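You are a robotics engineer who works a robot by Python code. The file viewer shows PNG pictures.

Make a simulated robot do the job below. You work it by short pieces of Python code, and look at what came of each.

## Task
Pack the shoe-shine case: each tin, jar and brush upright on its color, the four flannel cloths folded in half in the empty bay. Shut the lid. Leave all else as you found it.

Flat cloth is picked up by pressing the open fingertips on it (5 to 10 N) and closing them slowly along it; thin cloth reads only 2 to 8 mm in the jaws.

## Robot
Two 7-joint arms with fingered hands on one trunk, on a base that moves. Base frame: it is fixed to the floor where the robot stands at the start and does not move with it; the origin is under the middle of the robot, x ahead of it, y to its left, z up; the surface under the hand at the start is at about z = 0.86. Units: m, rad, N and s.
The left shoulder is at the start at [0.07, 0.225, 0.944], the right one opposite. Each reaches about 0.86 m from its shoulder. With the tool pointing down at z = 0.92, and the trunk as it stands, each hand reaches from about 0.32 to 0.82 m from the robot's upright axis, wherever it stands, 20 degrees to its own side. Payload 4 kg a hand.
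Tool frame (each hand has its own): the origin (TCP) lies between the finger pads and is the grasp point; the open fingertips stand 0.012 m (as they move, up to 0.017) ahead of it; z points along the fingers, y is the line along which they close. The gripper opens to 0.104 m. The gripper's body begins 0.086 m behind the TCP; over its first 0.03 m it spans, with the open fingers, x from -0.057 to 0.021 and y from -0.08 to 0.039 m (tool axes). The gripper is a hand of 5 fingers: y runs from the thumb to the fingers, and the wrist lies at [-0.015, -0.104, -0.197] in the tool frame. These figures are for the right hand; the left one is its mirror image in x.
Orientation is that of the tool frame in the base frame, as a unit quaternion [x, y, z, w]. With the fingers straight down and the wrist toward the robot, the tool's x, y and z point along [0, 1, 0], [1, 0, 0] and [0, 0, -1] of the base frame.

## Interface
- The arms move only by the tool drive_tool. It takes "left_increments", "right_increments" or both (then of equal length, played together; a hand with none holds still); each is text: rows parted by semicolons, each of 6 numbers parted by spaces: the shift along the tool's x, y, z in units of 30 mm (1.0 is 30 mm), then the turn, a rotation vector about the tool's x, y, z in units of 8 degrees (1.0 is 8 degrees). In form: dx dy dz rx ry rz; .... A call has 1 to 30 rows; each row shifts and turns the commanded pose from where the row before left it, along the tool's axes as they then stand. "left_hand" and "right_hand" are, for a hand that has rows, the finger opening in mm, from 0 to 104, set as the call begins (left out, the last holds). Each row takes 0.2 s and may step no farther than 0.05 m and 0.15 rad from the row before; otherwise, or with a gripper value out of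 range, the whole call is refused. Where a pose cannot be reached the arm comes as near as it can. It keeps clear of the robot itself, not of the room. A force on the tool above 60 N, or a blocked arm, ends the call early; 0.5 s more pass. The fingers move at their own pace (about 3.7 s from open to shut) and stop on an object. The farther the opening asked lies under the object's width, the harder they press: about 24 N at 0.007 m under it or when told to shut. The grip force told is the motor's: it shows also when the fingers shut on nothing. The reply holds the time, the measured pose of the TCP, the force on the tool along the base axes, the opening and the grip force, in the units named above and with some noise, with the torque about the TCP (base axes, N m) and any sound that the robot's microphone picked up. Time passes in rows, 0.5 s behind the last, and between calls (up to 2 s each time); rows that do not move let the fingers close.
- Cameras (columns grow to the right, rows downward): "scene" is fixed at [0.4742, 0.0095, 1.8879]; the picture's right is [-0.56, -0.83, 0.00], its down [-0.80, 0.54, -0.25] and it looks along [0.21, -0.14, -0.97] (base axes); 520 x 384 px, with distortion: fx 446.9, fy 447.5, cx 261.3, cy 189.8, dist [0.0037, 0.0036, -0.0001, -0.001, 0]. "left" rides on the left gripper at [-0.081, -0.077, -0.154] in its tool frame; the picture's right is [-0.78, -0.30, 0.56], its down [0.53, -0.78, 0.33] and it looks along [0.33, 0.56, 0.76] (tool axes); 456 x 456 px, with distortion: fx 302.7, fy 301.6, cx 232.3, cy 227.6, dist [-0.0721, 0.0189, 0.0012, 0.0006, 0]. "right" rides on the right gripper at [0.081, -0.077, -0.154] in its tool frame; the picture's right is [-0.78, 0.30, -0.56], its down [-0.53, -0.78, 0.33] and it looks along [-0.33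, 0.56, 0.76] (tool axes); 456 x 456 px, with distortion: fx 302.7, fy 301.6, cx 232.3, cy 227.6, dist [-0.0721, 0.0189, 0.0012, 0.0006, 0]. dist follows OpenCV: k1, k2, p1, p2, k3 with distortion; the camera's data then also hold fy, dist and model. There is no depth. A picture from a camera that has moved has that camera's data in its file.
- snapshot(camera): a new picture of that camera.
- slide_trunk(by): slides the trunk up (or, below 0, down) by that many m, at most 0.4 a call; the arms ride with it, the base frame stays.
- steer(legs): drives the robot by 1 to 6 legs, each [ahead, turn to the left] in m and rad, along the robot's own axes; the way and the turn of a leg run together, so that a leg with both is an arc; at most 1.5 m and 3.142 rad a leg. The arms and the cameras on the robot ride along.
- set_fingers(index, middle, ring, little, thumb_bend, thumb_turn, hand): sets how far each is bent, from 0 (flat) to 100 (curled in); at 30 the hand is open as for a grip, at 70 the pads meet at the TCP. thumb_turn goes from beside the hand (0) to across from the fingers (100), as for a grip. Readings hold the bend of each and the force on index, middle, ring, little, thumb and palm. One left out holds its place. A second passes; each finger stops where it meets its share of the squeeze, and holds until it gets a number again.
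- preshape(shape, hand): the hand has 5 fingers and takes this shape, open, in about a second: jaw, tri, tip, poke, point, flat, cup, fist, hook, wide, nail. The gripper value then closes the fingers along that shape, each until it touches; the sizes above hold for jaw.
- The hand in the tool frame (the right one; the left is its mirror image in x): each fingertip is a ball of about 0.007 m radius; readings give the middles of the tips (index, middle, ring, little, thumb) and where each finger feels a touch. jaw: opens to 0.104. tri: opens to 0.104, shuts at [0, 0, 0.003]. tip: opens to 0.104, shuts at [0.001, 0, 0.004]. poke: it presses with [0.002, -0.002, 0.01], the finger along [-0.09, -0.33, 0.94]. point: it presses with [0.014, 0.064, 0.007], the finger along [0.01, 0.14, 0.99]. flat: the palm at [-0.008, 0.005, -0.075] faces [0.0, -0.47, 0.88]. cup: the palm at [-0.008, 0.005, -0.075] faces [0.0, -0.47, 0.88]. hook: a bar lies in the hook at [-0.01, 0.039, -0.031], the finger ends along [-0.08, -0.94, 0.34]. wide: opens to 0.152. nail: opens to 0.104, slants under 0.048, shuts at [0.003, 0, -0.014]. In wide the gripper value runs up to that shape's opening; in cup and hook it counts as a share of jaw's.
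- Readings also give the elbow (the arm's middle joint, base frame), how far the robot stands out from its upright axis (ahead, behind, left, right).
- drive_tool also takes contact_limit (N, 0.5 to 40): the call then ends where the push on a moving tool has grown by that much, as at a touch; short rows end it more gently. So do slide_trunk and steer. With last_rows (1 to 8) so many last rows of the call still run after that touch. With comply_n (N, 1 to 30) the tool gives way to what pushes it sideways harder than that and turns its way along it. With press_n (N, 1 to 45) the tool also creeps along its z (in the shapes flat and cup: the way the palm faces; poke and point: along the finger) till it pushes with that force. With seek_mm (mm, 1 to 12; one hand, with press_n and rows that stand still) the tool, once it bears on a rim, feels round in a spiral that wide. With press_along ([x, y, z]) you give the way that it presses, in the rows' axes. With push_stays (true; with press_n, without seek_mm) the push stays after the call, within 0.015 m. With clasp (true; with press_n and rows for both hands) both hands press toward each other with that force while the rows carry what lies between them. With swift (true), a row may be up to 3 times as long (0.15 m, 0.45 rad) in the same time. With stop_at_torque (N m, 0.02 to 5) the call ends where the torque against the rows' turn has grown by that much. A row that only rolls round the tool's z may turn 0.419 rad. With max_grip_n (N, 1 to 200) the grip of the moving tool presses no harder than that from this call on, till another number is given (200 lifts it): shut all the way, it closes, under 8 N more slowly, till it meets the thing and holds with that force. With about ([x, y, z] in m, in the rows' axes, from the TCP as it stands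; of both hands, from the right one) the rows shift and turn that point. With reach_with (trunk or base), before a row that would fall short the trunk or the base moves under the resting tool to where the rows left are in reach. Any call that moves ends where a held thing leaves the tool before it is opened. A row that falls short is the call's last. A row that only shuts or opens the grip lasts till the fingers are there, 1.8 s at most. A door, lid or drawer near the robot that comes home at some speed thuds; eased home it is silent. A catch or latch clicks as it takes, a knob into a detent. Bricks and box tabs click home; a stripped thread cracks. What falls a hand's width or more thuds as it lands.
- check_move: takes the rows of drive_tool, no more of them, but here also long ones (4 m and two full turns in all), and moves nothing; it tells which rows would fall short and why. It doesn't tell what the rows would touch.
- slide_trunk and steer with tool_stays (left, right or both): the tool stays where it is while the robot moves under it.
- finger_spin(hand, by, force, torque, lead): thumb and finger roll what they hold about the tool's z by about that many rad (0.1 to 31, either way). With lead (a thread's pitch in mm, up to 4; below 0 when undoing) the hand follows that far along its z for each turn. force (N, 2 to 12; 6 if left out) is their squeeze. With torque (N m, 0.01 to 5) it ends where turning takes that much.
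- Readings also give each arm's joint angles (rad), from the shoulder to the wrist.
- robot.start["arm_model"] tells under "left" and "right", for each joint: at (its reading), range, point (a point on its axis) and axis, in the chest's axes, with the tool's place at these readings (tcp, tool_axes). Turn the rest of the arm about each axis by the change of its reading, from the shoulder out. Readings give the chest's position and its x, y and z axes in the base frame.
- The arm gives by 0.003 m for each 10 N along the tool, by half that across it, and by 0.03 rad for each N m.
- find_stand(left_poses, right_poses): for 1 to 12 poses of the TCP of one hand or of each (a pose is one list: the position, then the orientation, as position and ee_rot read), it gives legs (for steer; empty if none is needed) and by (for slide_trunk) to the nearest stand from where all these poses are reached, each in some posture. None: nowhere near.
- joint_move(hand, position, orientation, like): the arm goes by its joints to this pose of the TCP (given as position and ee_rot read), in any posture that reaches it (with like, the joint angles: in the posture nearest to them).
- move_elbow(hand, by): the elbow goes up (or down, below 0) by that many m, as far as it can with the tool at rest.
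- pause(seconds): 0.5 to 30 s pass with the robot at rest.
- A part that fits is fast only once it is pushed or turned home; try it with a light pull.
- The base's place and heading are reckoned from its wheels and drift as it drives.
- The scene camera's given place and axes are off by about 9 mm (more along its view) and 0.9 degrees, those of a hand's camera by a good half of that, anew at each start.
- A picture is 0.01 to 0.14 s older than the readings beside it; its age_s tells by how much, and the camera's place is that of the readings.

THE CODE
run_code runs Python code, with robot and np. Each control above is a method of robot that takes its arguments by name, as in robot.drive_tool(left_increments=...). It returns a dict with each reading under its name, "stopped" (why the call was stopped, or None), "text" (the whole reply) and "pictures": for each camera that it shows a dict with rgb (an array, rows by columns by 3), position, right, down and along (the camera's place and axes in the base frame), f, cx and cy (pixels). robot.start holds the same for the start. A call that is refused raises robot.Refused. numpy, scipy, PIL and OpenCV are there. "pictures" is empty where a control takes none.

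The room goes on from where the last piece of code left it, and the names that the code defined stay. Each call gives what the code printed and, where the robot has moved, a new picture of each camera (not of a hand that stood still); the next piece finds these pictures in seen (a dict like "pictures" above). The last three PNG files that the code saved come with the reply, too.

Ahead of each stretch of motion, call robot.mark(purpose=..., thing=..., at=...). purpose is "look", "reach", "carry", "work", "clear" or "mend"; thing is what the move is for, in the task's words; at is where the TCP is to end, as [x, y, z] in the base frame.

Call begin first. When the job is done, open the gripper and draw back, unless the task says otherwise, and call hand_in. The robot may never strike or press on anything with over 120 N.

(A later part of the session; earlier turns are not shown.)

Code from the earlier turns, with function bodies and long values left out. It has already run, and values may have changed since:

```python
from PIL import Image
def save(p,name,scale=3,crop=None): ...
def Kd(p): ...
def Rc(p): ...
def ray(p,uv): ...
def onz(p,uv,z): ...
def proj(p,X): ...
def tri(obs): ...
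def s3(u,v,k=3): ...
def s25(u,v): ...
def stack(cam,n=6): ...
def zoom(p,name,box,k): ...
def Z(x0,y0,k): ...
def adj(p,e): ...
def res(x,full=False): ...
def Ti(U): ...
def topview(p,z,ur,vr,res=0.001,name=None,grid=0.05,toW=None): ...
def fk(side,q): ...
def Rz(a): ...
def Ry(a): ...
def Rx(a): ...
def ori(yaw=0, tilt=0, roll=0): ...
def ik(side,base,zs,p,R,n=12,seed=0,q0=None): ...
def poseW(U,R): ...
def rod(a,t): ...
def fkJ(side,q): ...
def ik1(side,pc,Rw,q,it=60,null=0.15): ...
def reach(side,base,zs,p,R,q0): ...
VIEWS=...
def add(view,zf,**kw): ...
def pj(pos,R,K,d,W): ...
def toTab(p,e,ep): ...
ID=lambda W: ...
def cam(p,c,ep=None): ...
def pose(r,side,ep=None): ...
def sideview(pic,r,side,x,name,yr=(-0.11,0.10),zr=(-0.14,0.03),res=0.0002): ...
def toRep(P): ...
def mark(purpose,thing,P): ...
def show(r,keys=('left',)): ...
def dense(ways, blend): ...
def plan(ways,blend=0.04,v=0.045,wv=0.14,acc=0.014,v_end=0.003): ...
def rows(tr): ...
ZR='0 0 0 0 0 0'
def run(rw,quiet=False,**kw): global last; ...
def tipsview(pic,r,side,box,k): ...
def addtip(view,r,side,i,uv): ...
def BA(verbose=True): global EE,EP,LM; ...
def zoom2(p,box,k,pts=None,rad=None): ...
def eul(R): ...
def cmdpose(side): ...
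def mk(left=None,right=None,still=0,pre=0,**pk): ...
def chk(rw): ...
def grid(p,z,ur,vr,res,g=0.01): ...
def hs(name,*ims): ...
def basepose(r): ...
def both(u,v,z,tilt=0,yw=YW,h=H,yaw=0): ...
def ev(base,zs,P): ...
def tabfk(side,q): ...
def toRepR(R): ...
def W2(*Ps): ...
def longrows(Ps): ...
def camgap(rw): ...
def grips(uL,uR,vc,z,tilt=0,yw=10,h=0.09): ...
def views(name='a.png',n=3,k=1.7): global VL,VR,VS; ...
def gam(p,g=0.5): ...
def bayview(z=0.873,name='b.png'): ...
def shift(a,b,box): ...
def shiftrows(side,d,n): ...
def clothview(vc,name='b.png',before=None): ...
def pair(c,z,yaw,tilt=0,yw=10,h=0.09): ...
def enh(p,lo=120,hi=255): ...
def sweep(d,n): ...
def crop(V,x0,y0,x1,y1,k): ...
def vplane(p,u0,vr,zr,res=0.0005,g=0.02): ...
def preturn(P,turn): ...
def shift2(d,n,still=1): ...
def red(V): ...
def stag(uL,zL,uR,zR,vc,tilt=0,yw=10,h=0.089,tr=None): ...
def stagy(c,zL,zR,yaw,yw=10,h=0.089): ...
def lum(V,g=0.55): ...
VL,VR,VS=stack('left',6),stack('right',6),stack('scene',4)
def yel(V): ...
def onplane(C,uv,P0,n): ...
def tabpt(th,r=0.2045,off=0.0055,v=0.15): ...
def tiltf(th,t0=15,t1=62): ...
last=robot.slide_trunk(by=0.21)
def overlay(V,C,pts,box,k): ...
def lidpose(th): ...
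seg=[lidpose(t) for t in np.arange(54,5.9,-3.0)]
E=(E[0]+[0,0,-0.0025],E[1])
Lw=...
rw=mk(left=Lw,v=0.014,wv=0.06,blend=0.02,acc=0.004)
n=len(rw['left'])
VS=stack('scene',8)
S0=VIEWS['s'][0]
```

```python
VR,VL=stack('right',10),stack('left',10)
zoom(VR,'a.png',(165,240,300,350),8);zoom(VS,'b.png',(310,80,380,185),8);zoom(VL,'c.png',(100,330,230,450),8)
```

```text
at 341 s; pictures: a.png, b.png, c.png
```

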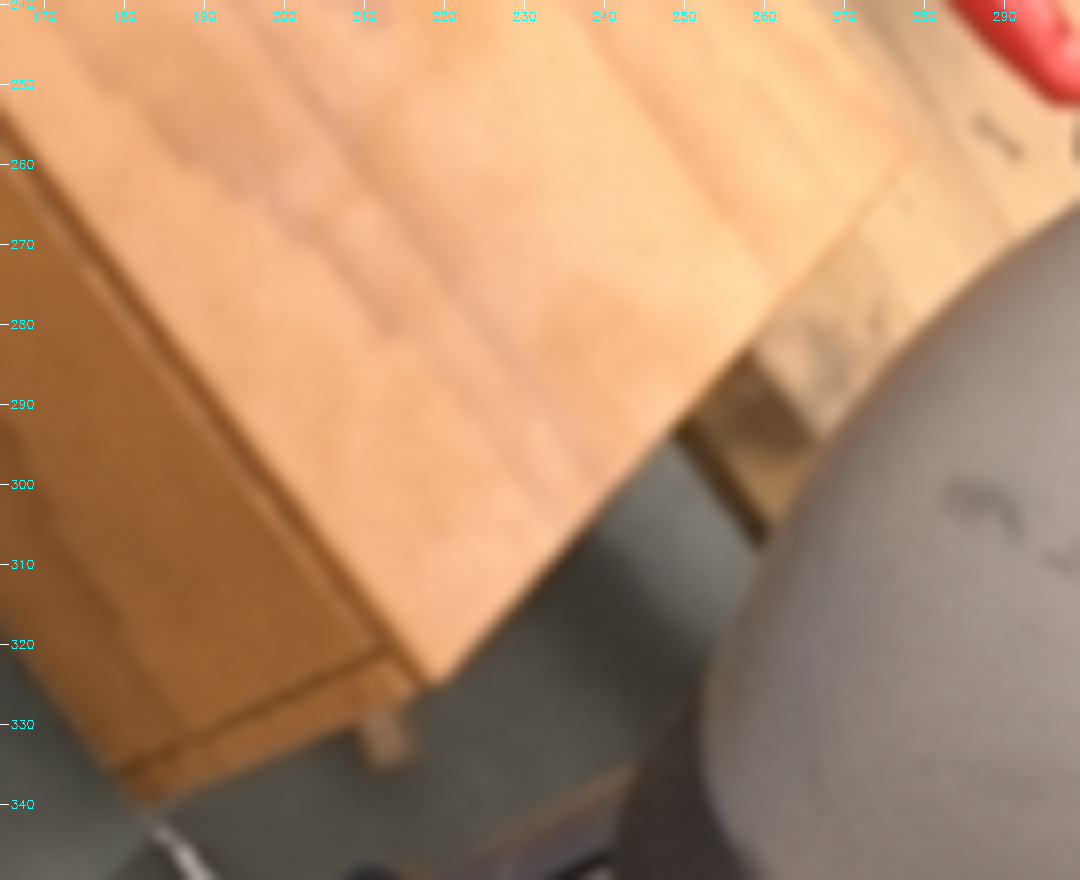

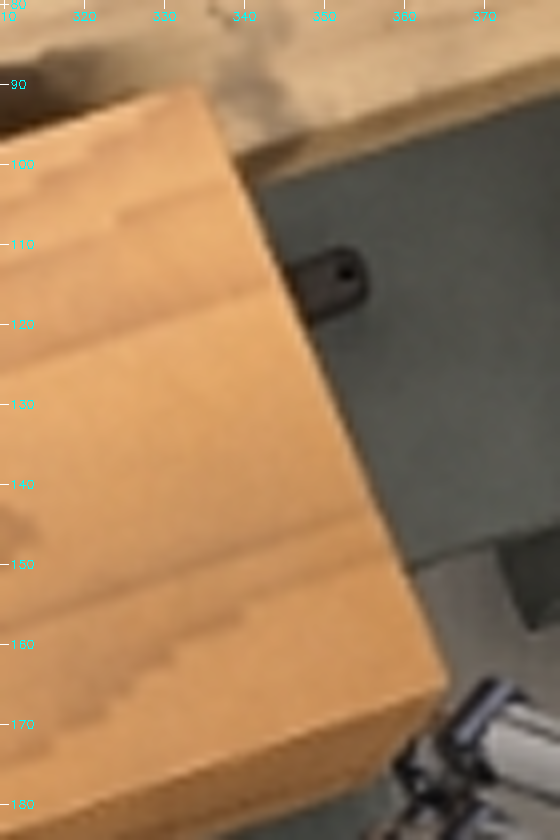

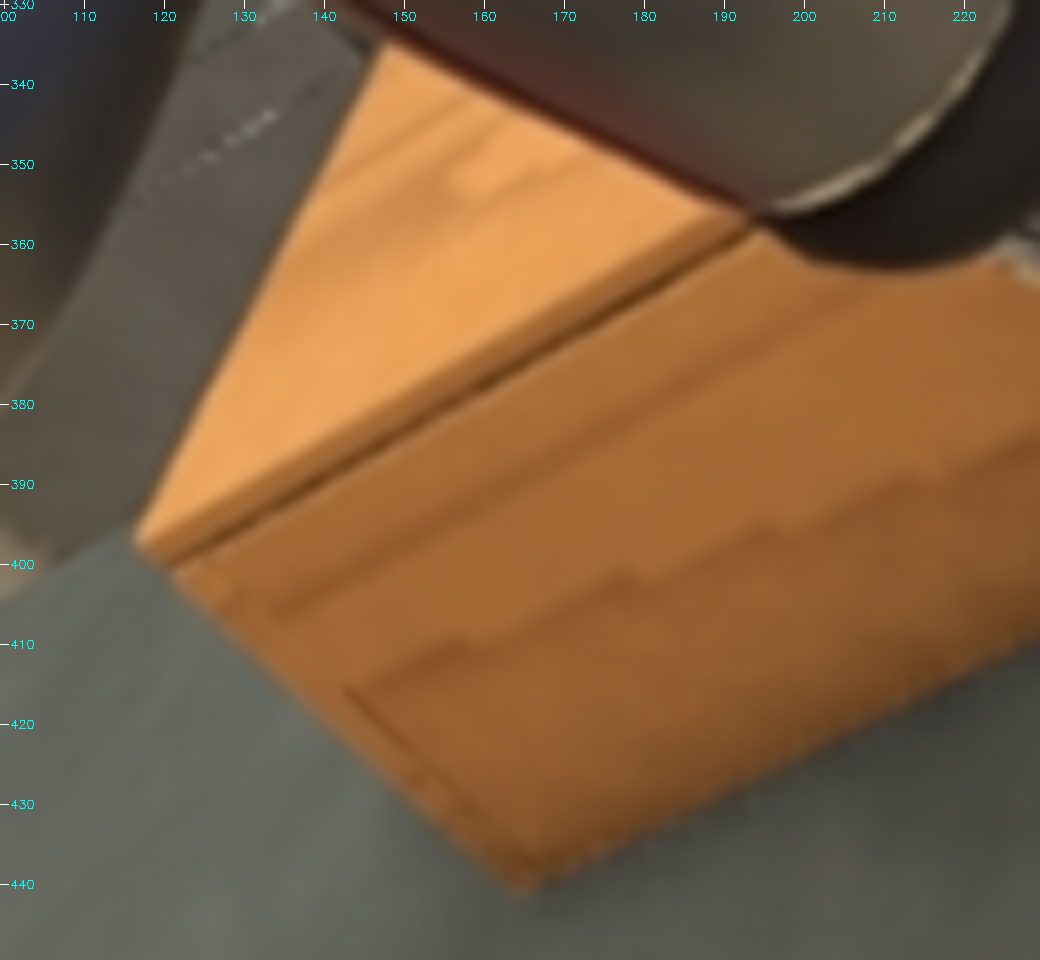

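```python
CL,CR,CS=cam(VL,'l'),cam(VR,'r'),cam(VS,'s',0)
print('front right',tri([(CR,(219.2,325.7)),(CS,(365.6,165.2))]))
print('back right',tri([(CR,(279.8,257.3)),(CS,(333.8,89.8))]))
print('case foot',onz(CL,(164.5,442),0.86).round(4),onz(CR,(182.5,340.5),0.86).round(4))
```

```text
front right (array([ 0.6548, -0.181 ,  0.9571]), [0.0002, 0.0002])
back right (array([ 0.8425, -0.1777,  0.9622]), [0.0002, 0.0002])
case foot [0.6502 0.4752 0.86  ] [ 0.6552 -0.1799  0.86  ]
at 341 s; pictures: none, as the robot has not moved
```

Request:
hand_in()

```text
Handed in.
```

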